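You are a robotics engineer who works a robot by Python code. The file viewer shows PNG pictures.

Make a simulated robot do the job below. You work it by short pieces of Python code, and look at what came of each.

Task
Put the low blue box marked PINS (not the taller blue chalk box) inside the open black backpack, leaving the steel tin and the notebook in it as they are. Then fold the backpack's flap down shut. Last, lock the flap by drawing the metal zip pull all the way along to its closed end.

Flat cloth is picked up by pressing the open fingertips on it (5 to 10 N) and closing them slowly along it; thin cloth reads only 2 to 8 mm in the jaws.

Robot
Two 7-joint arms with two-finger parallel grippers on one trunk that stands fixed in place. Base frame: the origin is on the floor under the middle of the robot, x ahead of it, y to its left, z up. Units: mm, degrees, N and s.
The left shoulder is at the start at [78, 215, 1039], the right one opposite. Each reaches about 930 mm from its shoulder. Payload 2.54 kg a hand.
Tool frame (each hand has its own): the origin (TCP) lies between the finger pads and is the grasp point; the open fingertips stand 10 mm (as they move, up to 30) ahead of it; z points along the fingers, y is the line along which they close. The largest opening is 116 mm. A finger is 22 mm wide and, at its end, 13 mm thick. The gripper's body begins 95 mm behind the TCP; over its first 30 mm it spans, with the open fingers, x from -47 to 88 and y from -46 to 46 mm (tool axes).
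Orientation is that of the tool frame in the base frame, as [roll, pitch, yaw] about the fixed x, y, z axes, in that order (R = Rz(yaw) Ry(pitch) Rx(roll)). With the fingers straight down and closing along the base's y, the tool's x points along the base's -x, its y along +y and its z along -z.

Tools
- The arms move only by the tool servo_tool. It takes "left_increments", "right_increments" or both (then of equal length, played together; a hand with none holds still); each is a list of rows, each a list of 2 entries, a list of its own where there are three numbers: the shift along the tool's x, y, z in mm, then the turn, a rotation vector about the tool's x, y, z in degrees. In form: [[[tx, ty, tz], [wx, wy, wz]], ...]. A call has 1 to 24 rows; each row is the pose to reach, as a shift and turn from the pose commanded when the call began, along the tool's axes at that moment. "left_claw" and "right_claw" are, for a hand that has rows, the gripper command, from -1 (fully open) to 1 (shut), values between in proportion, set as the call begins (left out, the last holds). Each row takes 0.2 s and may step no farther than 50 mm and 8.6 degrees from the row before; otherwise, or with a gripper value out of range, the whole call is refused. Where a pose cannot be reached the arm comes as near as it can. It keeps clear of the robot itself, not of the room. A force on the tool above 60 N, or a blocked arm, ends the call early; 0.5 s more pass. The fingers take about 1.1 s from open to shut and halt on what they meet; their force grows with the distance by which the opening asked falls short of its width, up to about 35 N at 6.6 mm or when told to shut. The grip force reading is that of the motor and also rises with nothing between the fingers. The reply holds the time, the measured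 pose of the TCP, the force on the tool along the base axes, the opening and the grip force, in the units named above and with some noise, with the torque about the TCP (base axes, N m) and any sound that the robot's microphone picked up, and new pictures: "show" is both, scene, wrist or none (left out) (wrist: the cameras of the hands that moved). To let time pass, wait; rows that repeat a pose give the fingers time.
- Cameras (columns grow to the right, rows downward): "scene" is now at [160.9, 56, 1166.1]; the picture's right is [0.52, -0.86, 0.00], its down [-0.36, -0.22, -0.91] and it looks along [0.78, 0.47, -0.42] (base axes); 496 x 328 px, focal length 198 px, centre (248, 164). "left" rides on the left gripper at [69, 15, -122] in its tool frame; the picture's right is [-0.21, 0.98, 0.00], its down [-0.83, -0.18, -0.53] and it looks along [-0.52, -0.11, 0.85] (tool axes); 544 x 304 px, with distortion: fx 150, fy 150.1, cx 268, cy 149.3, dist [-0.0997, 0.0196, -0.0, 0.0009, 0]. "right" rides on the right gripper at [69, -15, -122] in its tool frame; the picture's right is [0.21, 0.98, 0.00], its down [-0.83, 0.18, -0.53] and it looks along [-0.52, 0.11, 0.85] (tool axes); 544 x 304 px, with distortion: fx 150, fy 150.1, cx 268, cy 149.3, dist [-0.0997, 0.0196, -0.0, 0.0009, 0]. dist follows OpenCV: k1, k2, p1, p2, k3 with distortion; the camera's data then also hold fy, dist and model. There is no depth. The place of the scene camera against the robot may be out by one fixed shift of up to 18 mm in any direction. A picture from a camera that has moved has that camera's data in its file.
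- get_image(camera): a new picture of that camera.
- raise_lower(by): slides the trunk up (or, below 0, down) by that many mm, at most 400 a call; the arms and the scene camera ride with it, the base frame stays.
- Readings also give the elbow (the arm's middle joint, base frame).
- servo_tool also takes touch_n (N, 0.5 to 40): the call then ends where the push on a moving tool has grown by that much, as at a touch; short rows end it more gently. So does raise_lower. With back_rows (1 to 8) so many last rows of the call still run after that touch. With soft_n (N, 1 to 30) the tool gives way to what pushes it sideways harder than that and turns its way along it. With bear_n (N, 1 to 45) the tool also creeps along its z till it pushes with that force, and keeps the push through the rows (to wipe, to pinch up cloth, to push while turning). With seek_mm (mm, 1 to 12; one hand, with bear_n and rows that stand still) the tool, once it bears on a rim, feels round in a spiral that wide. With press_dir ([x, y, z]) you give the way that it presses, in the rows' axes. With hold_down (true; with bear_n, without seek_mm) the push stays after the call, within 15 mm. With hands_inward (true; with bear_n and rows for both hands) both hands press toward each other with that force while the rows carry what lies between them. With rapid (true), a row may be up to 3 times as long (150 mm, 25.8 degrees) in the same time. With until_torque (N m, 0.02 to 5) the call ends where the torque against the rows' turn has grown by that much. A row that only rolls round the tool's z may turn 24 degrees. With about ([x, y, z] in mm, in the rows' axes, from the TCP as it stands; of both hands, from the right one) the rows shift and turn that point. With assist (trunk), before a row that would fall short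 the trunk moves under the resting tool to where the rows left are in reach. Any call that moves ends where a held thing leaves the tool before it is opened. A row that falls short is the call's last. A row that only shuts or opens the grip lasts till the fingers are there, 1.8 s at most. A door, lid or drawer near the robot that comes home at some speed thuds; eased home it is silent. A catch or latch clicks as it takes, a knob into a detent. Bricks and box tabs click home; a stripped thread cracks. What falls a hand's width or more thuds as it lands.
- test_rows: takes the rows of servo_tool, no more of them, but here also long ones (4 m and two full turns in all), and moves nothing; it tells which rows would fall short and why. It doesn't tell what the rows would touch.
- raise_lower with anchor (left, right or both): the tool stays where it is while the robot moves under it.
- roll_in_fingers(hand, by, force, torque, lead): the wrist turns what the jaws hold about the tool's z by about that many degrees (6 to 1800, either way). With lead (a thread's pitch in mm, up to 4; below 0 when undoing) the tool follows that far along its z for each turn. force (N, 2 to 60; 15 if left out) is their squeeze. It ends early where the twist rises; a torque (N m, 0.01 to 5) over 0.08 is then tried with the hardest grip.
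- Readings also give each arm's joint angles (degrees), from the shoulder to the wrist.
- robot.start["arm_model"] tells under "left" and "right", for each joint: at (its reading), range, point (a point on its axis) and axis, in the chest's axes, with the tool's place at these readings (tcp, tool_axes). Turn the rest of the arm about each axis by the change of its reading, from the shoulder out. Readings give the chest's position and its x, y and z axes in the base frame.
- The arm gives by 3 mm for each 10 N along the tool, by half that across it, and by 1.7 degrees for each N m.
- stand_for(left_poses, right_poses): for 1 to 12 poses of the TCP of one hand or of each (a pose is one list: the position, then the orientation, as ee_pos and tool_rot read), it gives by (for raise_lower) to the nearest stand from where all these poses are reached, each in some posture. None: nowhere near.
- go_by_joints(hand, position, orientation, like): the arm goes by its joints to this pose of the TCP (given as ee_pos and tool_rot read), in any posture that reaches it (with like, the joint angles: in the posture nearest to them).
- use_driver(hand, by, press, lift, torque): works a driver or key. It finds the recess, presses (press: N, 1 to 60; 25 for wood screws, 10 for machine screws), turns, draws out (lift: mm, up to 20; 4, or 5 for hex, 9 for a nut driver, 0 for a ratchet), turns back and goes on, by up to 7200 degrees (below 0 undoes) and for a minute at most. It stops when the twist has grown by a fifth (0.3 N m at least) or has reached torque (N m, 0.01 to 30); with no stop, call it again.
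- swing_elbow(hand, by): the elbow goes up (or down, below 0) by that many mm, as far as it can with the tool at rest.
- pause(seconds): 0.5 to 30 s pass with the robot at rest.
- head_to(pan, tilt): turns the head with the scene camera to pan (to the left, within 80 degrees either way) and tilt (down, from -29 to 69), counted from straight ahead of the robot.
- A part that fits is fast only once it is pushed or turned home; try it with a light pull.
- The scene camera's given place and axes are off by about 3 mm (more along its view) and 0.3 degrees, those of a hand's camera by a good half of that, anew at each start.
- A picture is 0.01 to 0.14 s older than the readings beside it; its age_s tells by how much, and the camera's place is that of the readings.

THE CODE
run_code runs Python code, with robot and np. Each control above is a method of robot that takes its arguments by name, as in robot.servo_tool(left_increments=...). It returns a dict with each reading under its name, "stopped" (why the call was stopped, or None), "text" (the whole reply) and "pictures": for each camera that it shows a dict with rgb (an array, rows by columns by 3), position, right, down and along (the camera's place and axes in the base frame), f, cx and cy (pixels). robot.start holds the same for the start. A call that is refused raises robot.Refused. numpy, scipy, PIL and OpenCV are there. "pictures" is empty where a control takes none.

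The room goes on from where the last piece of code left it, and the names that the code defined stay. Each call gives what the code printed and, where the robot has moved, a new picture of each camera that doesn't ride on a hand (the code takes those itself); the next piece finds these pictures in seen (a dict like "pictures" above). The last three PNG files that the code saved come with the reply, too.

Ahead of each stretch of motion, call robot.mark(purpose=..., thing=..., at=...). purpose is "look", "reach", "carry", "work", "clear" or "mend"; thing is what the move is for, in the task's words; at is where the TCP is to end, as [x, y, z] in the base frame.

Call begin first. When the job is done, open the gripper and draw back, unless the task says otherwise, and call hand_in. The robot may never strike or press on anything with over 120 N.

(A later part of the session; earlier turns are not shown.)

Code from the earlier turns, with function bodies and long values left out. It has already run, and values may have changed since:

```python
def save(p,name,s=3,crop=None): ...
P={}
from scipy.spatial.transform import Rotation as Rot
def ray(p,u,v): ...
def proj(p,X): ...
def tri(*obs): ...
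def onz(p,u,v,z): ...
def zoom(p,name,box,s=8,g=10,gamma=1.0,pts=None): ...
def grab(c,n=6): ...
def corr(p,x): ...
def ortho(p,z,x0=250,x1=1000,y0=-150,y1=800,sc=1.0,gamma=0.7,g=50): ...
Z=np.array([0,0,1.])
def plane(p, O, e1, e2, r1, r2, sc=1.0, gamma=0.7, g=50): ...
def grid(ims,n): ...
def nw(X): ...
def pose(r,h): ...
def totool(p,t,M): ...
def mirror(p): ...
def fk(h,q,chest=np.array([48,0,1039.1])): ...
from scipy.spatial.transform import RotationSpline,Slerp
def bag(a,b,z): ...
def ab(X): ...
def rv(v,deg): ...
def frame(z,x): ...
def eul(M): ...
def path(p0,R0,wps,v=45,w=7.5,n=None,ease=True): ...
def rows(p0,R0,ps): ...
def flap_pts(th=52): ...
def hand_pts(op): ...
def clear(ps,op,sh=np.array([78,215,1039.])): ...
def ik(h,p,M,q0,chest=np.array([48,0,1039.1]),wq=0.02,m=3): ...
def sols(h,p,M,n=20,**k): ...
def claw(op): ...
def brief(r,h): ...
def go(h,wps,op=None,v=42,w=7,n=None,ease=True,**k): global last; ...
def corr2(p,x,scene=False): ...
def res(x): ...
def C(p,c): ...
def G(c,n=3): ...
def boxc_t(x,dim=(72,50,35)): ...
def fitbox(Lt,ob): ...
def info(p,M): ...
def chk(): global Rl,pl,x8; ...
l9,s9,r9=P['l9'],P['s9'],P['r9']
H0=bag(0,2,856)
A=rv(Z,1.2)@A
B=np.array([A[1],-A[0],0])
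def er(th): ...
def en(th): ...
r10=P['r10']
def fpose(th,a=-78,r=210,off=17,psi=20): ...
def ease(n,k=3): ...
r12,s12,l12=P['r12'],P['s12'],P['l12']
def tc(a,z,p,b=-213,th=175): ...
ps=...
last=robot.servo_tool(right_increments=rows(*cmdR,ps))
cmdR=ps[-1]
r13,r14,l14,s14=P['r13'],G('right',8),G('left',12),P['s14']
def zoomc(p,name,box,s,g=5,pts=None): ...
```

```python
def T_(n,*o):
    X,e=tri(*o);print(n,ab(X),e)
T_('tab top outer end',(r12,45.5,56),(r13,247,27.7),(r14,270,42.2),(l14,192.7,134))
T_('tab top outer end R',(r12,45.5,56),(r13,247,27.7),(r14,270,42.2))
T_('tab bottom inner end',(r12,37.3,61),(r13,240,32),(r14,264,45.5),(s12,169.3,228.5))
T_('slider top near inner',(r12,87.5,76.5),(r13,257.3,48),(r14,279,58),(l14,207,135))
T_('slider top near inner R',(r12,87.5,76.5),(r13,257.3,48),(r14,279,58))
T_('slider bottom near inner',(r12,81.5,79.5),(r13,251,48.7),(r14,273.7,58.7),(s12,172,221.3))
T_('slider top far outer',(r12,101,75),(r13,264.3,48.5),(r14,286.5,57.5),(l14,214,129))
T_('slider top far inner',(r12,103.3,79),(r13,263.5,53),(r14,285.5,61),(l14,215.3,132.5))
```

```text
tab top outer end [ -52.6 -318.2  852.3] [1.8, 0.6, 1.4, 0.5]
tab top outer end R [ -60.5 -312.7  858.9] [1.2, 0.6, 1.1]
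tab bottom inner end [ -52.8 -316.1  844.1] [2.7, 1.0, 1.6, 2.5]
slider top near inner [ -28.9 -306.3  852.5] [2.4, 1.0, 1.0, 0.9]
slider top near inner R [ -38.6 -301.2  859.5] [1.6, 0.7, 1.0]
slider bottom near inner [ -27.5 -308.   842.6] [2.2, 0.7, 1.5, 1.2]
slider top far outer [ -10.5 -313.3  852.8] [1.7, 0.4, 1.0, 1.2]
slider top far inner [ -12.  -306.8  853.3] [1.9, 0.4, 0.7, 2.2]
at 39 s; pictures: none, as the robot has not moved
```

```python
pl,Rl=pose(last,'left');ql=np.array(last['left_joint angles'])
def zpose(a,back=0,sx=-1,pit=22,b=-309.5,z=847.5,yaw=0):
    zt=rv(Z,yaw)@(B*np.cos(np.radians(pit))-Z*np.sin(np.radians(pit)))
    tabc=bag(a,-316.5,z);depth=(b+316.5)/(zt@B)
    return tabc+zt*(depth-30-back),frame(zt,sx*A)
for sx in (1,-1):
    T=zpose(-41,45,sx)
    mid=(bag(10,-385,945),Slerp([0,1],Rot.from_matrix([Rl,T[1]]))(.55).as_matrix())
    ps=path(pl,Rl,[mid,T])
    allp=ps[1::2]+[T]+[zpose(a,0,sx) for a in (-41,0,50,100,150,200,250)]
    print(sx,len(ps),robot.test_rows(left_increments=rows(pl,Rl,allp))['text'])
    q=ql
    for p,M in allp:
        q,e=ik('left',p,M,q,m=0.5);pts=fk('left',q)[2];print(ab(p),q,round(e,1),'elb',pts[3],'wr',pts[5])
```

```text
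1 16 every row is in reach
[  73.7 -352.2  999.3] [ 109.7   94.3  -74.9  113.9   93.3 -111.3  -23.6] 0.0 elb [  69.8  565.4 1041.8] wr [ 339.2  469.1 1226.8]
[  53.7 -367.4  985.2] [ 112.3  105.5  -76.4  124.    93.7 -101.4  -35.2] 0.0 elb [   6.9  557.4 1015.1] wr [ 277.7  466.1 1200.5]
[  34.5 -378.7  969.2] [116.3 117.3 -80.  131.6  94.5 -91.5 -49.7] 0.0 elb [-52.  534.9 978.8] wr [ 224.1  469.  1167.1]
[  16.2 -384.5  951.5] [121.4 128.9 -85.4 136.2  96.3 -82.9 -67.2] 0.0 elb [-97.5 499.7 934.1] wr [ 181.7  476.3 1127.9]
[  -1.2 -384.9  932.1] [126.9 139.5 -91.9 137.9  99.5 -77.2 -87.2] 0.0 elb [-123.9  457.6  886.6] wr [ 152.1  486.7 1084.1]
[ -17.8 -384.1  910.1] [ 110.4  146.5  -94.7  136.8  114.   -57.5 -115.7] 0.1 elb [-184.6  424.8  939.6] wr [ 133.   501.  1036.2]
[ -33.5 -381.5  885.7] [  95.2  146.5 -101.7  133.3  137.8  -45.1 -154.3] 0.1 elb [-201.5  424.5 1009.7] wr [125.4 517.2 986.1]
[ -41.  -379.   872.8] [  99.9  146.5 -107.1  130.8  139.5  -48.9 -164.2] 0.0 elb [-198.1  424.1  984.9] wr [126.3 525.2 960.9]
[ -41.  -379.   872.8] [  99.9  146.5 -107.1  130.8  139.5  -48.9 -164.2] 0.0 elb [-198.1  424.1  985. ] wr [126.3 525.2 960.9]
[ -41.  -337.3  855.9] [ 100.2  140.  -112.4  132.6  136.   -39.6 -162.1] 0.0 elb [-173.   453.9  986.1] wr [161.5 502.7 944. ]
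[   0.  -337.3  855.9] [ 102.6  135.1 -112.   125.4  137.8  -41.9 -162.5] 0.0 elb [-149.4  475.2  980.4] wr [183.5 537.3 944. ]
[  50.  -337.3  855.9] [ 105.7  129.1 -112.4  116.1  140.   -45.2 -163.8] 0.0 elb [-118.9  498.1  975.9] wr [210.4 579.5 944. ]
[ 100.  -337.3  855.9] [ 108.9  123.1 -113.7  106.1  142.5  -48.7 -165.9] 0.0 elb [-85.8 518.1 974.5] wr [237.3 621.7 944. ]
[ 150.  -337.3  855.9] [ 112.3  116.8 -116.1   95.2  145.6  -52.5 -168.9] 0.0 elb [-49.7 535.6 977.3] wr [264.1 663.8 944. ]
[ 200.  -337.3  855.9] [ 119.9  110.5 -122.1   82.9  147.4  -57.5 -171.5] 0.0 elb [ -9.4 548.7 976.6] wr [291. 706. 944.]
[ 250.  -337.3  855.9] [ 143.6  106.6 -139.2   68.7  143.   -65.3 -171.5] 0.0 elb [ 38.3 554.1 959.8] wr [317.9 748.1 944. ]
-1 18 every row is in reach
[  75.  -351.1 1000.1] [ 109.2   91.9  -75.1  108.4   97.3 -114.   -14. ] 0.0 elb [  83.6  565.4 1046.5] wr [ 358.6  487.9 1232.1]
[  57.4 -364.8  988. ] [ 109.5   98.4  -76.2  109.7  104.8 -109.2   -5.4] 0.0 elb [  46.2  564.1 1032.9] wr [ 329.3  516.  1216.3]
[  40.4 -375.7  974.4] [ 110.   105.7  -78.4  111.6  111.3 -103.1    1.9] 0.0 elb [   5.6  557.3 1017. ] wr [ 297.2  540.  1192.2]
[  24.1 -382.8  959.4] [110.8 113.3 -81.9 114.2 116.6 -96.1   8.3] 0.0 elb [-35.3 544.3 999. ] wr [ 264.1  557.4 1161. ]
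[   8.5 -385.   943.3] [112.  121.  -86.4 117.5 120.8 -88.4  14.1] 0.0 elb [-74.  525.2 979.2] wr [ 231.8  565.9 1123.7]
[  -6.5 -384.8  925.5] [113.3 129.1 -91.7 121.2 123.6 -80.3  19.2] 0.0 elb [-110.5  499.   957.3] wr [ 199.8  565.5 1081.1]
[ -20.8 -383.8  905.6] [114.7 137.8 -97.8 125.2 125.2 -72.3  23.5] 0.0 elb [-144.2  464.9  933.8] wr [ 168.2  556.4 1034.3]
[ -34.4 -381.2  884.1] [ 115.3  146.5 -104.6  129.1  126.1  -63.8   26.6] 0.0 elb [-174.   424.3  914.3] wr [139.2 537.9 985.4]
[ -41.  -379.   872.8] [  99.9  146.5 -107.1  130.8  139.5  -48.8   15.8] 0.0 elb [-198.1  424.1  985. ] wr [126.3 525.2 960.8]
[ -41.  -379.   872.8] [  99.9  146.5 -107.1  130.8  139.6  -48.8   15.7] 0.0 elb [-198.1  424.1  985.1] wr [126.3 525.2 960.8]
[ -41.  -337.3  855.9] [ 100.2  140.  -112.4  132.6  136.   -39.6   17.9] 0.0 elb [-173.   453.9  986.2] wr [161.4 502.7 943.9]
[   0.  -337.3  855.9] [ 102.6  135.1 -112.   125.4  137.8  -41.9   17.5] 0.0 elb [-149.5  475.2  980.6] wr [183.5 537.3 943.9]
[  50.  -337.3  855.9] [ 105.7  129.1 -112.4  116.1  140.   -45.2   16.2] 0.0 elb [-118.9  498.1  976. ] wr [210.3 579.5 943.9]
[ 100.  -337.3  855.9] [ 108.9  123.1 -113.7  106.1  142.5  -48.7   14.1] 0.0 elb [-85.9 518.1 974.6] wr [237.2 621.6 943.9]
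[ 150.  -337.3  855.9] [ 112.3  116.8 -116.1   95.2  145.7  -52.5   11. ] 0.0 elb [-49.7 535.6 977.3] wr [264.1 663.8 943.9]
[ 200.  -337.3  855.9] [ 115.8  109.7 -120.1   82.9  150.3  -56.6    6.7] 0.0 elb [ -9.2 550.4 986. ] wr [290.9 706.  943.9]
[ 250.  -337.3  855.9] [ 118.2  100.9 -126.7   68.7  158.9  -61.2    0.2] 0.0 elb [  39.3  561.7 1004.8] wr [317.8 748.1 943.9]
at 39 s; pictures: scene
```

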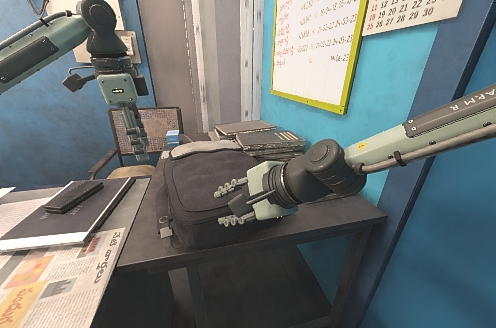

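```python
for u,v in [(478,92),(510,100),(543,92)]: print(onz(r9,u,v,760),onz(r9,u,v,860))
el=np.array([[46,564,1033],[-35,544,999],[-110,499,957],[-174,424,914],[-198,424,985],[0,480,950],[126,525,960],[237,622,944],[318,748,944]])
zoom(r9,'a.png',(0,0,544,304),3,g=50,pts=np.vstack([el,el*[1,1,0]+[0,0,760]]))
zoom(r10,'b.png',(0,0,544,304),3,g=50,pts=np.vstack([el,el*[1,1,0]+[0,0,760]]))
zoom(l14,'c.png',(0,0,544,304),3,g=50,pts=np.vstack([el,el*[1,1,0]+[0,0,760]]))
```

```text
[160.  944.4 760. ] [176.5 796.  860. ]
[ 161.7 1105.5  760. ] [178.  930.7 860. ]
[ 121.5 1174.2  760. ] [144.3 988.1 860. ]
at 39 s; pictures: a.png, b.png, c.png
```

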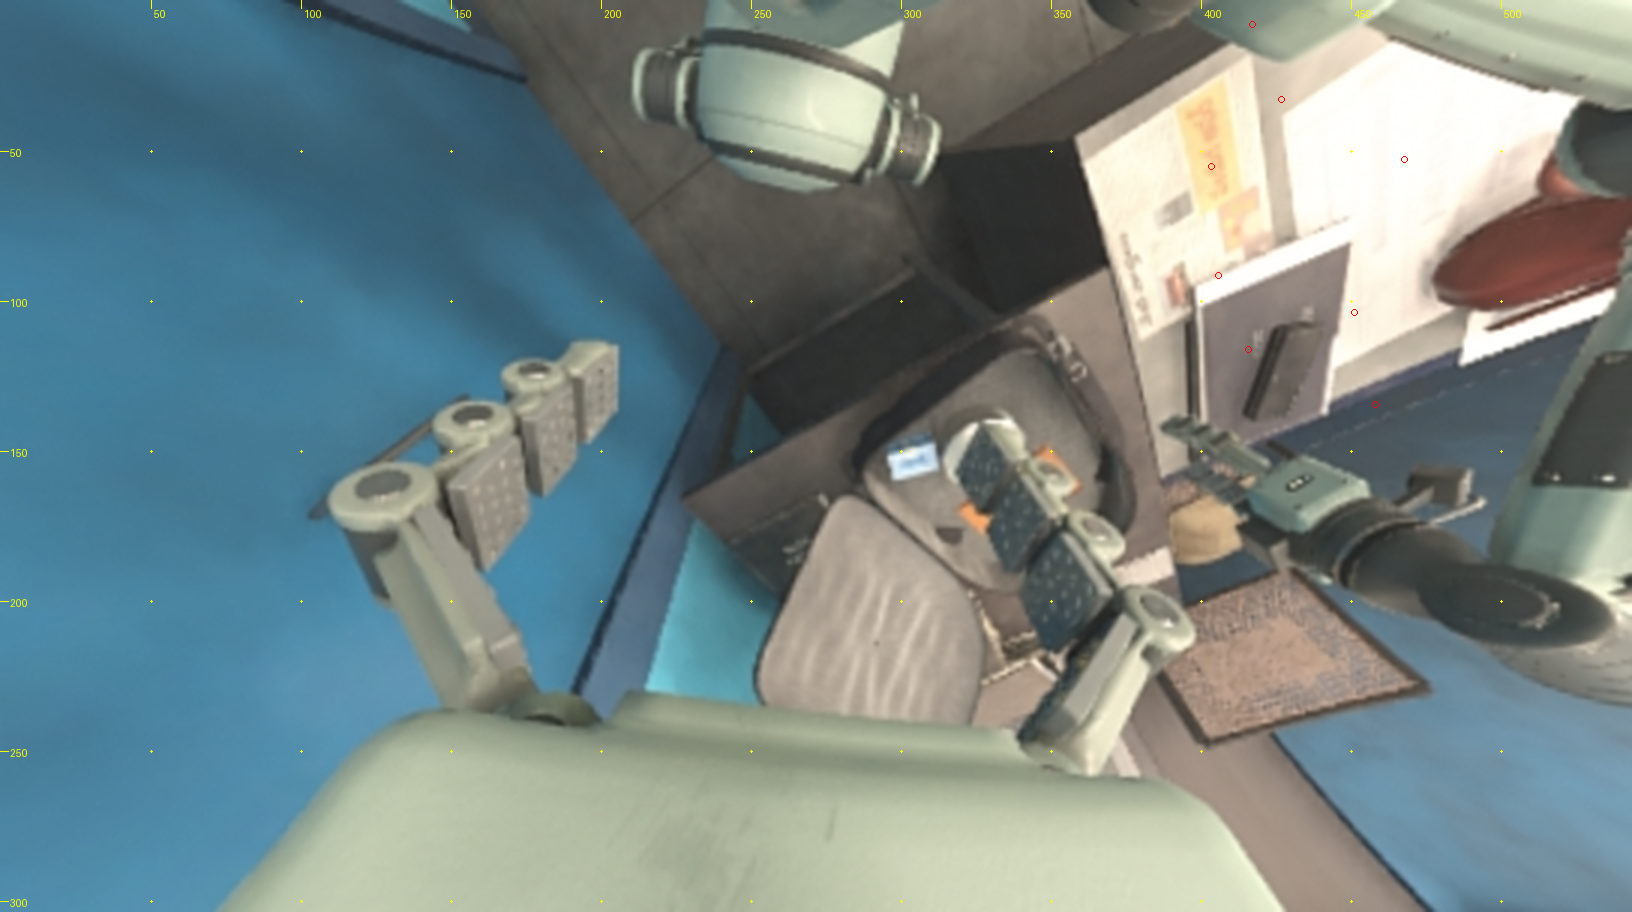

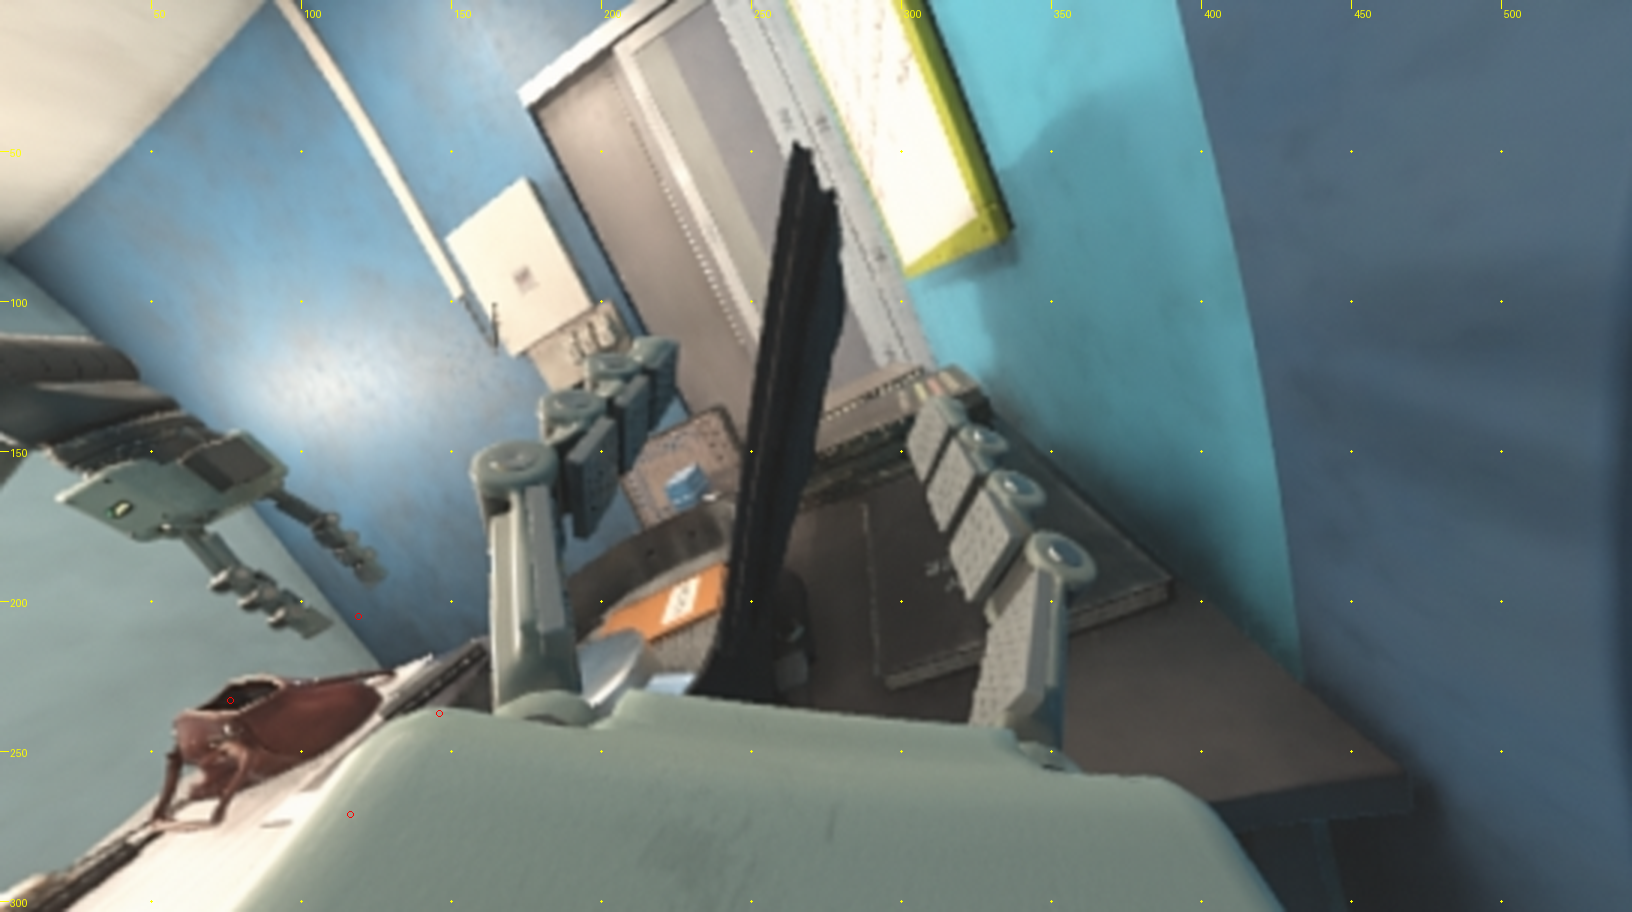

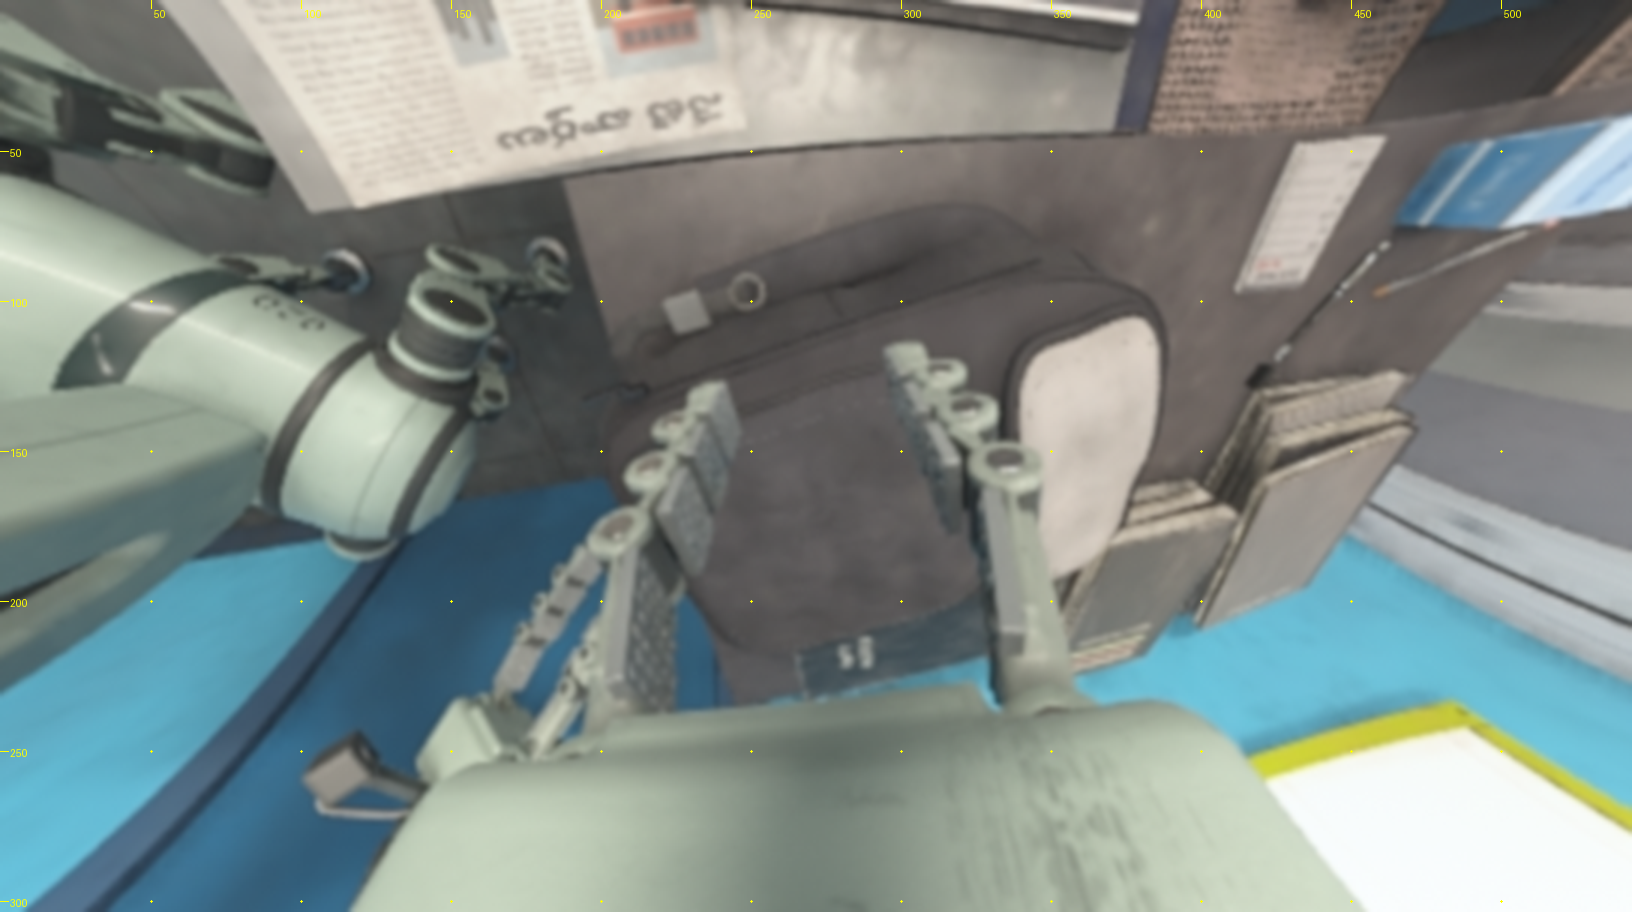

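```python
robot.mark(purpose='look',thing='room for the elbow beside the zip pull',at=list(last['left_ee_pos']))
last=robot.head_to(pan=80,tilt=40)
p=C(last['pictures']['scene'],'scene');P['s15']=p
zoom(p,'a.png',(0,0,496,328),3,g=50,pts=el)
```

```text
at 40 s; pictures: scene, a.png
```

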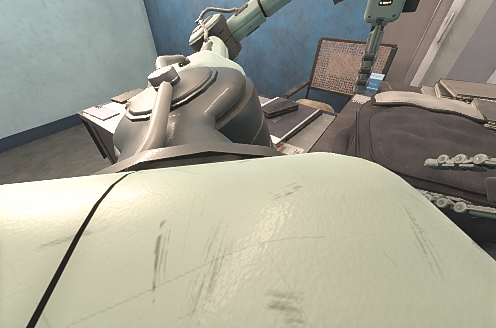

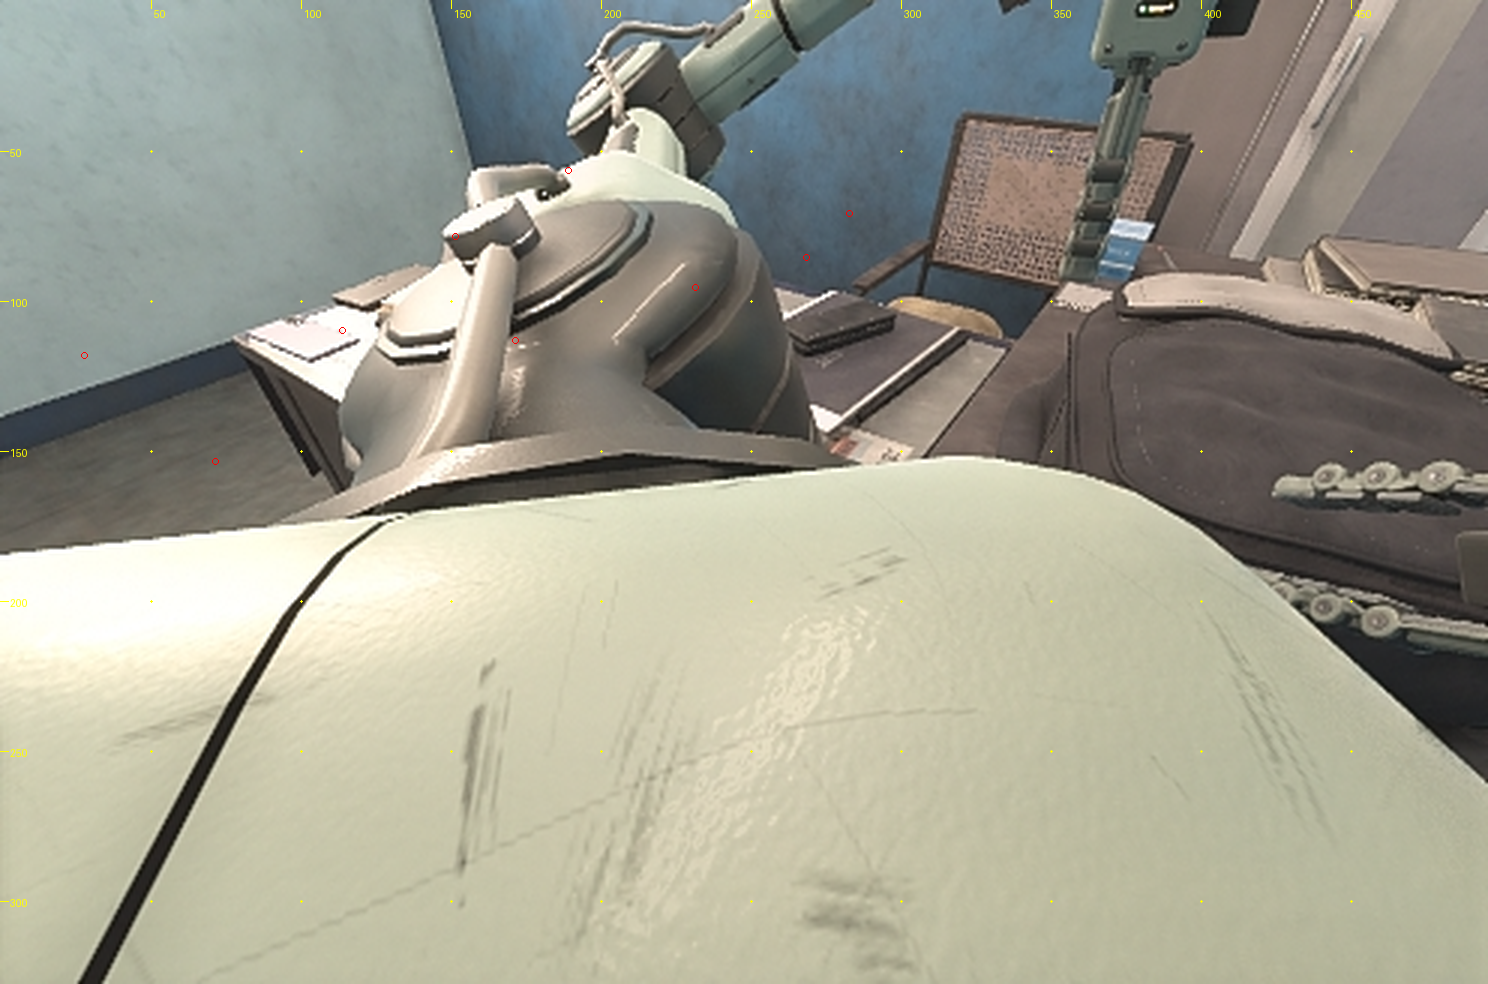

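```python
last=robot.head_to(pan=42,tilt=27)
pl,Rl=pose(last,'left')
T=zpose(-41,38,-1,yaw=-6)
mid=(bag(10,-378,945),Slerp([0,1],Rot.from_matrix([Rl,T[1]]))(.55).as_matrix())
psL=path(pl,Rl,[mid,T])
Mh=tc(0,0,58)[1]
tipo=min((Mh@np.array([x,y,30]) for x in(-11,11) for y in (-13,13)),key=lambda v:v[2])
ph=bag(10,-215,903)-tipo
psR=path(*cmdR,[(cmdR[0]+Z*32+A*25,tc(0,0,49)[1]),(ph+Z*10-A*25,Mh),(ph,Mh)],n=len(psL))
for p,M in psR[::2]: print(ab(p+M@np.array([0,-34,30])),ab(p+M@np.array([0,-13,30])))
t=robot.test_rows(left_increments=rows(pl,Rl,psL),right_increments=rows(*cmdR,psR))['text'];print(t)
if 'every' in t:
    robot.mark(purpose='reach',thing='metal zip pull',at=zpose(-41,0,-1,yaw=-6)[0].tolist())
    last=robot.servo_tool(left_increments=rows(pl,Rl,psL),right_increments=rows(*cmdR,psR),left_claw=claw(28),right_claw=claw(1));brief(last,'left');brief(last,'right');cmdR=psR[-1];cmdL=psL[-1]
    print(ab(T[0]),eul(T[1]),[l for l in last['text'].split('\n') if 'reach' in l or 'heard' in l])
    P['r16']=G('right');P['s16']=G('scene');P['l16']=G('left',5)
    save(P['r16'],'a.png');save(P['s16'],'b.png');save(P['l16'],'c.png')
```

```text
[-101.7 -214.1  865.2] [ -87.6 -212.3  880.7]
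[ -96.2 -214.1  878.9] [ -81.5 -212.3  893.7]
[ -87.7 -214.1  891.4] [ -72.2 -212.3  905.5]
[ -77.  -214.9  897.3] [ -60.9 -213.1  910.6]
[ -63.  -219.5  901.4] [ -46.3 -217.7  914. ]
[ -47.5 -224.9  904.3] [ -30.3 -223.   916.1]
[ -32.5 -227.1  905.5] [ -14.7 -225.3  916.6]
[ -16.8 -227.1  900.1] [   1.  -225.3  911.2]
[  -9.  -227.1  895.6] [   8.8 -225.3  906.7]
every row is in reach
t 45.5 stopped None pos [319.4, 408.2, 868.4] ab [ -35.8 -371.2  868.4] rot [-111.9, -1.9, -127.8] F [0.1, 0.0, 0.0] T [0.05, 0.01, 0.03] w 28.1 0.0 q [112.4, 144.4, -109.5, 126.4, 132.5, -60.1, 23.1] elb [-171.1, 432.6, 928.5]
t 45.5 stopped None pos [471.5, 357.9, 936.3] ab [   3.5 -215.9  936.3] rot [145.8, -19.4, 154.3] F [0.0, 0.3, -0.1] T [0.0, 0.04, -0.01] w 0.0 29.3 q [129.6, -20.3, -124.5, 70.6, -6.3, 34.3, -100.3] elb [332.0, -76.0, 1234.3]
[ -35.1 -372.2  870.1] [-112.    -2.1 -127.7] []
at 46 s; pictures: scene, a.png, b.png, c.png
```

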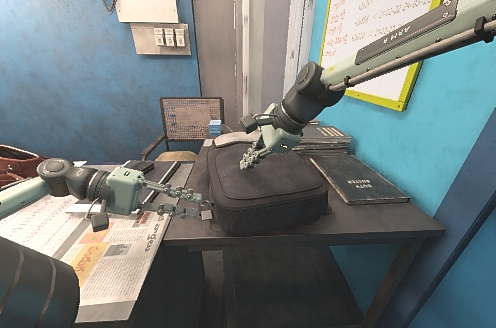

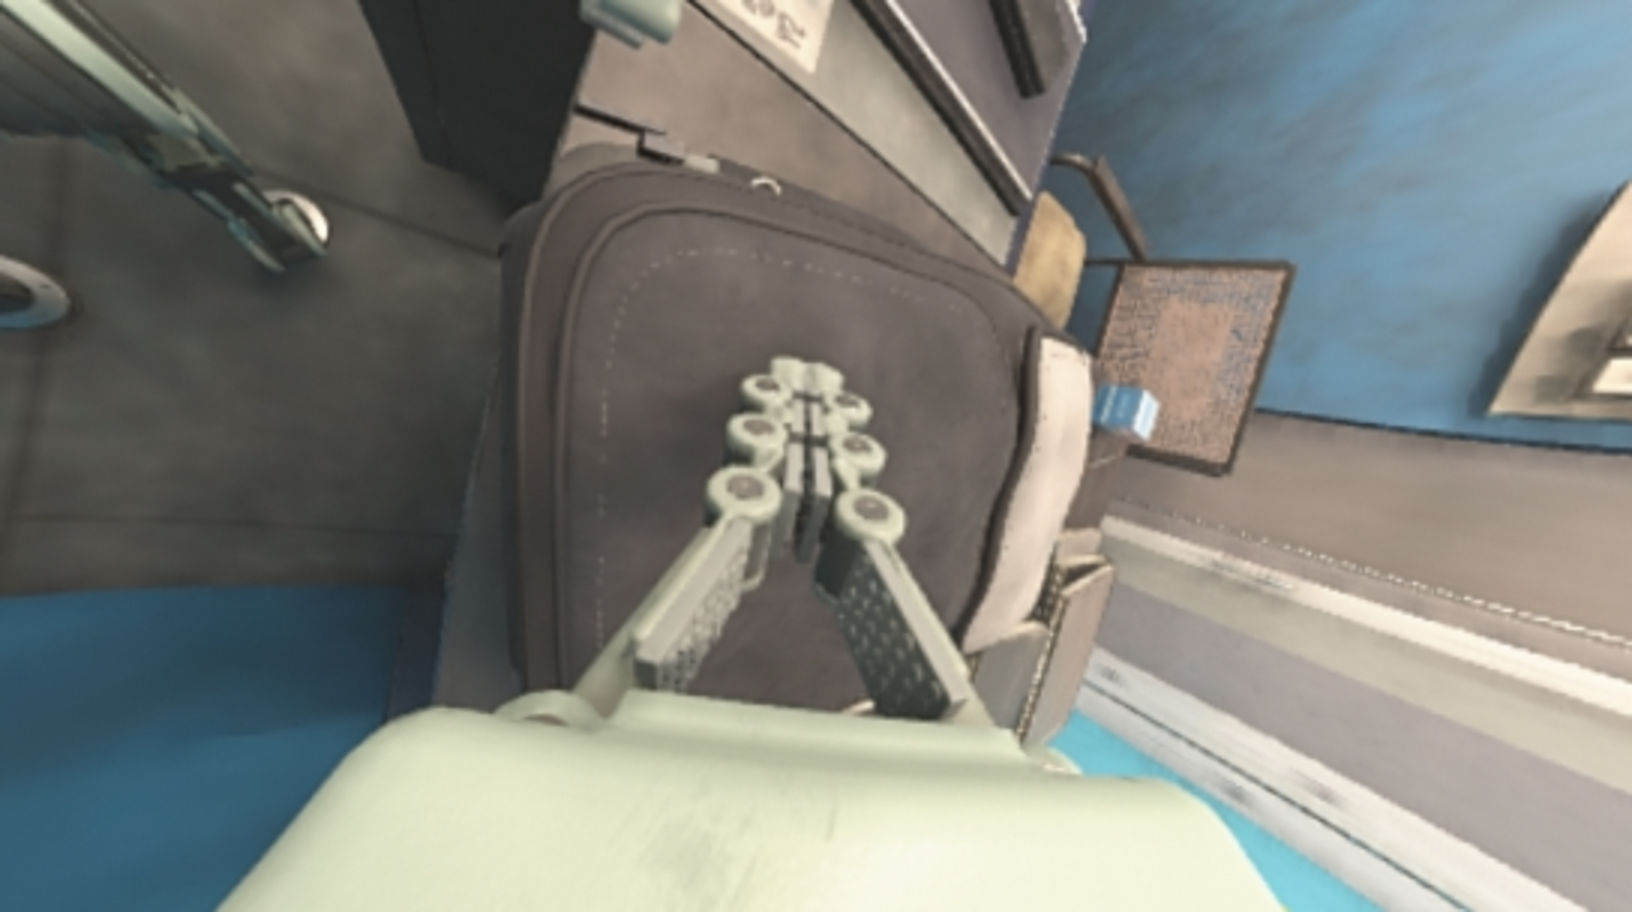

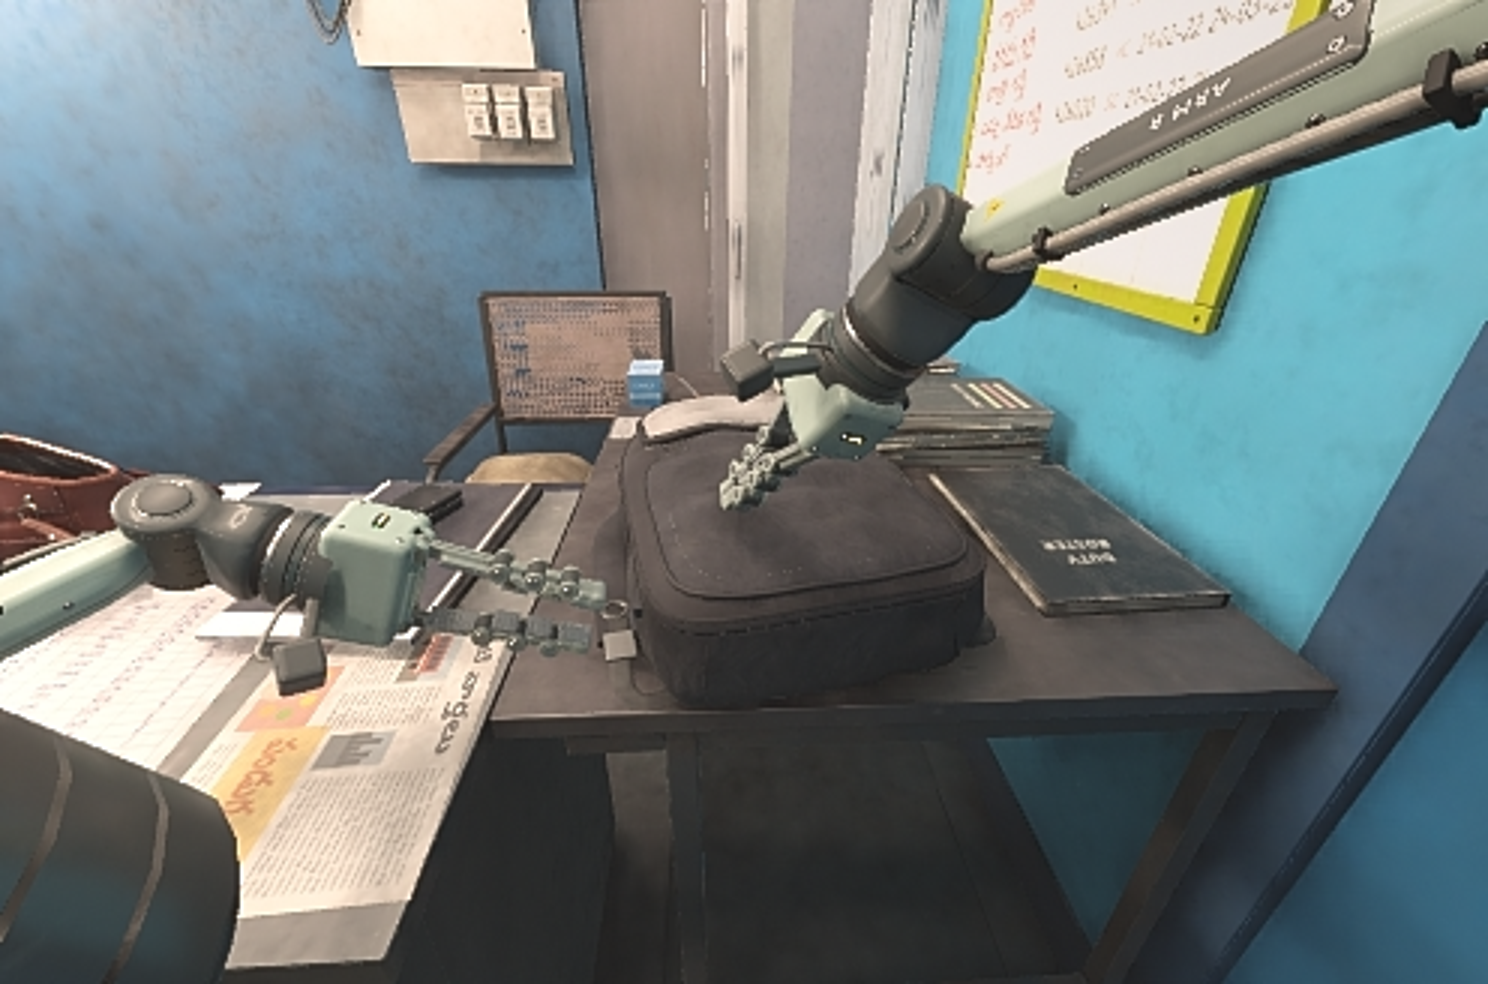

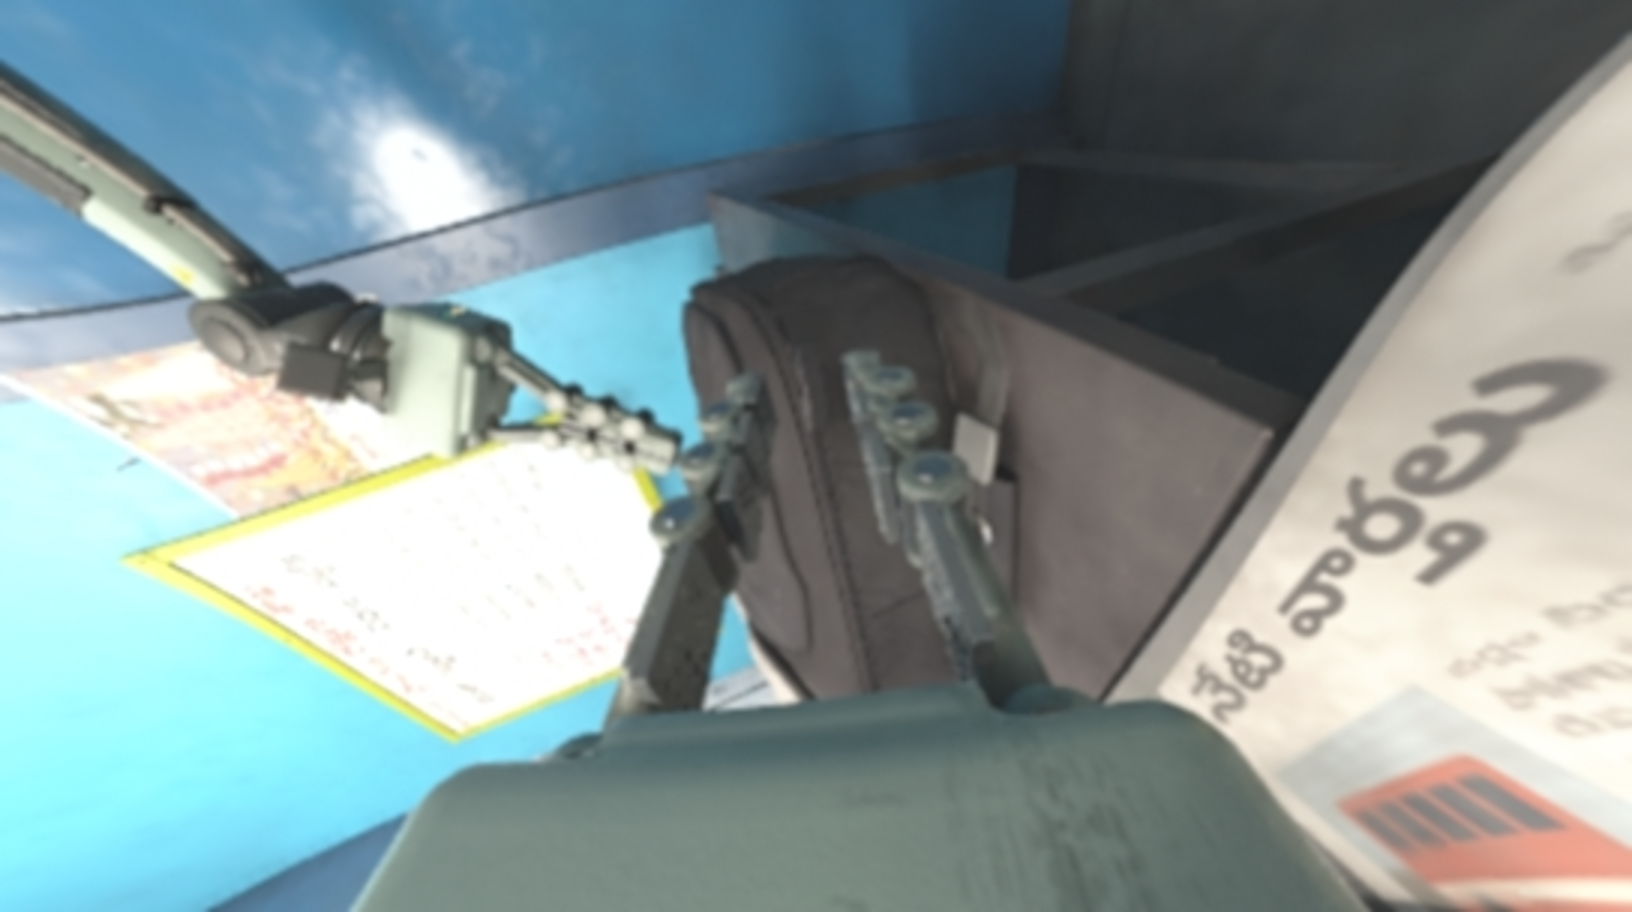

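```python
robot.mark(purpose='work',thing="backpack's flap (hold it down)",at=(cmdR[0]-Z*15).tolist())
last=robot.servo_tool(right_increments=[[[0,0,0],[0,0,0]]]*6,bear_n=14,press_dir=(cmdR[1].T@-Z).tolist(),hold_down=True);print(last['text'])
P['r17']=G('right',6);P['s17']=G('scene');P['l17']=G('left',10)
tabp=np.array([bag(a,-318,z) for a in(-53,-20) for z in(843,852)]+[bag(a,-314,z) for a in(-29,-10) for z in(842,853)])
zoomc(P['l17'],'a.png',(235,100,305,160),16,pts=tabp);zoomc(P['r17'],'b.png',(180,0,260,75),14,pts=tabp)
```

```text
t: 46.9
left_ee_pos: [318.6, 409.4, 869.7]
left_tool_rot: [-112.0, -1.7, -127.9]
left_force: [0.3, 0.3, 0.6]
left_mean force: [-0.17, 0.09, -0.01]
left_ft_torque: [-0.02, 0.0, 0.02]
left_grip_width: 28.1
left_grip_force: 0.1
left_joint angles: [112.4, 144.3, -109.5, 126.3, 132.4, -60.2, 23.1]
left_elbow: [-170.7, 436.3, 927.5]
right_ee_pos: [471.7, 356.4, 915.6]
right_tool_rot: [145.4, -19.6, 154.4]
right_force: [-2.0, -0.8, 12.6]
right_mean force: [-0.59, -0.11, 3.73]
right_still pressing with: 14
right_ft_torque: [0.05, 0.01, 0.0]
right_grip_width: 0.0
right_grip_force: 29.5
right_joint angles: [127.2, -20.5, -125.2, 71.4, -7.4, 31.7, -100.7]
right_elbow: [341.3, -77.7, 1224.3]
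right joints allow a turn about the tool's z of: [20.0, -100.0]
trunk travel left (down, up): [-275.0, 14.0]
chest position: [47.3, -1.4, 1039.4]
chest axes: [[1.0, 0.0, 0.0013], [0.0, 1.0, 0.0009], [-0.0013, -0.0009, 1.0]]
head pan, tilt: [41.9, 27.0]
at 47 s; pictures: scene, a.png, b.png
```

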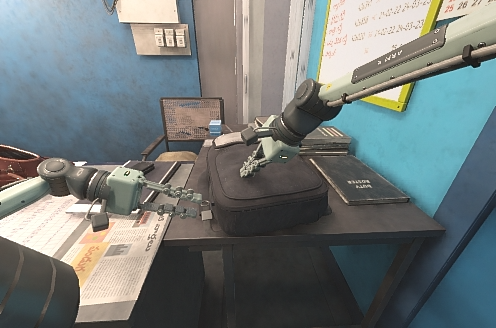

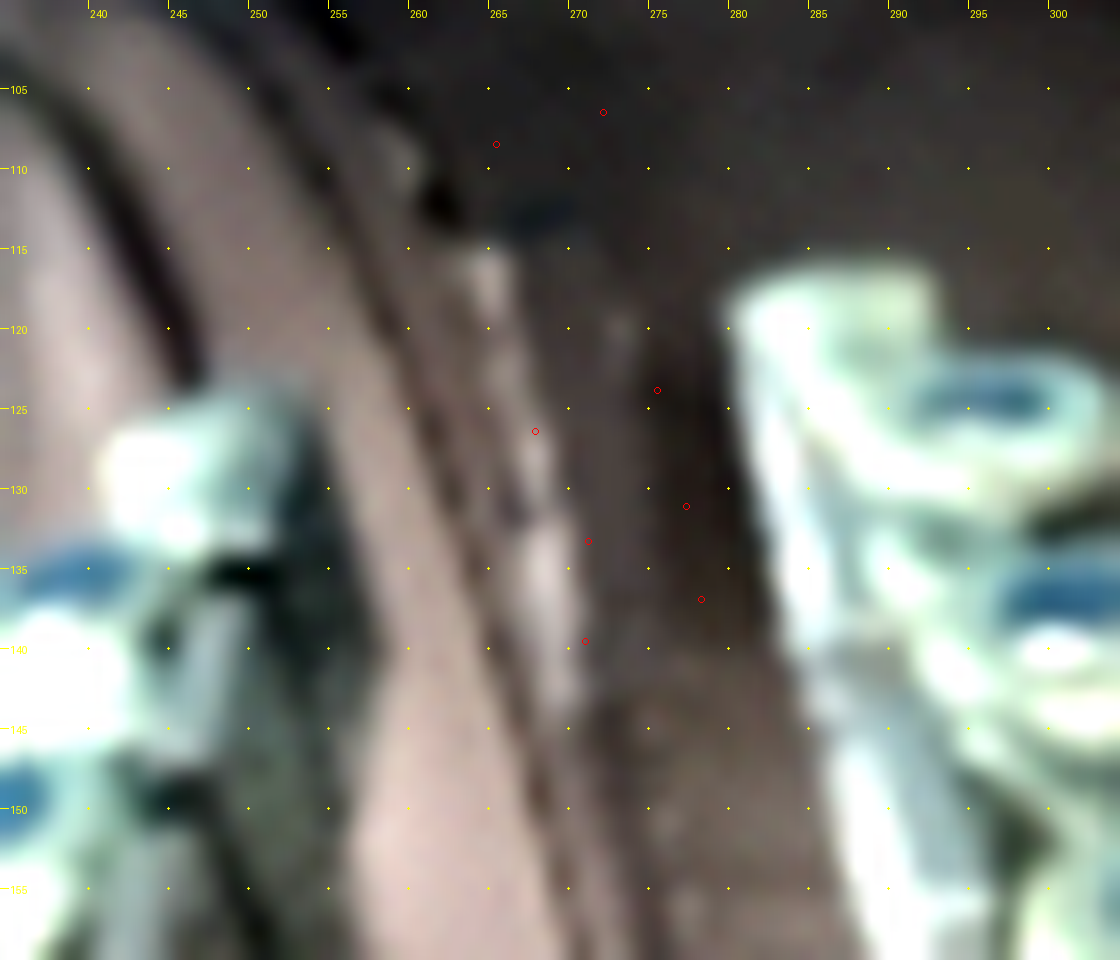

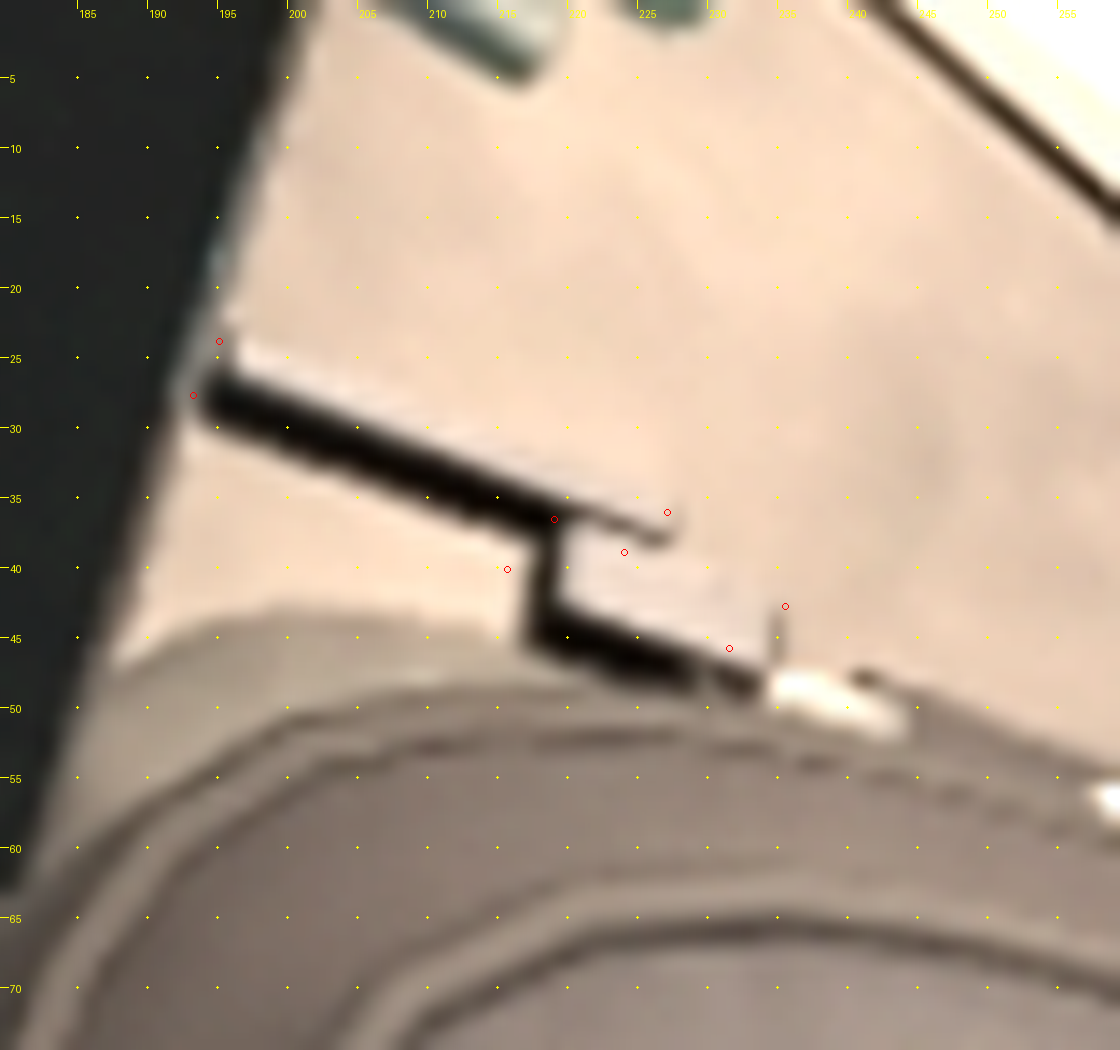

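```python
l17,r17=P['l17'],P['r17'];raw=grab('left',10)
pl,Rl=pose(last,'left')
tp=[pl+Rl@np.array([x,y,30]) for x in(11,-11) for y in(-14,14)]
print(proj(l17,tp),proj(raw,tp),totool(raw,pl,Rl)['position'],totool(l17,pl,Rl)['position'])
for lc in (l17,raw):
    T_('tab top outer end',(lc,265,112.5),(r17,196.5,23.5))
    T_('slider top far outer',(lc,271.5,144),(r17,235.5,42.5))
    T_('slider top near inner',(lc,266.3,133),(r17,219.3,42.5))
    for u,v in [(273,155),(281,195),(289,228)]:
        o,d=ray(lc,u,v);print(ab(o+d*((-305-(o-H0)@B)/(d@B))))
zoomc(raw,'a.png',(225,95,335,240),8,g=10,pts=tabp)
zoom(P['s17'],'b.png',(165,175,235,235),16,g=5,gamma=.6,pts=np.vstack([tabp,tp]))
```

```text
[[256.4 119.5]
 [282.3 114.1]
 [261.2 137.4]
 [285.6 132.6]] [[253.8 123.1]
 [279.5 117.7]
 [258.8 140.7]
 [283.  136. ]] [  67.9   14.1 -120.2] [  65.    10.9 -121.6]
tab top outer end [ -50.4 -318.5  853.6] [1.7, 1.7]
slider top far outer [  -7.2 -315.6  853.1] [3.0, 3.0]
slider top near inner [ -24.  -309.3  854.6] [4.6, 4.6]
[  18.5 -305.   852.9]
[  98.5 -305.   855.6]
[ 192.2 -305.   855.9]
tab top outer end [ -51.6 -319.5  850.5] [0.1, 0.1]
slider top far outer [  -8.1 -316.   850.2] [0.9, 0.9]
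slider top near inner [ -25.1 -309.9  851.5] [2.7, 2.7]
[  15.8 -305.   849. ]
[  95.9 -305.   851.9]
[ 189.8 -305.   852.2]
at 47 s; pictures: a.png, b.png
```

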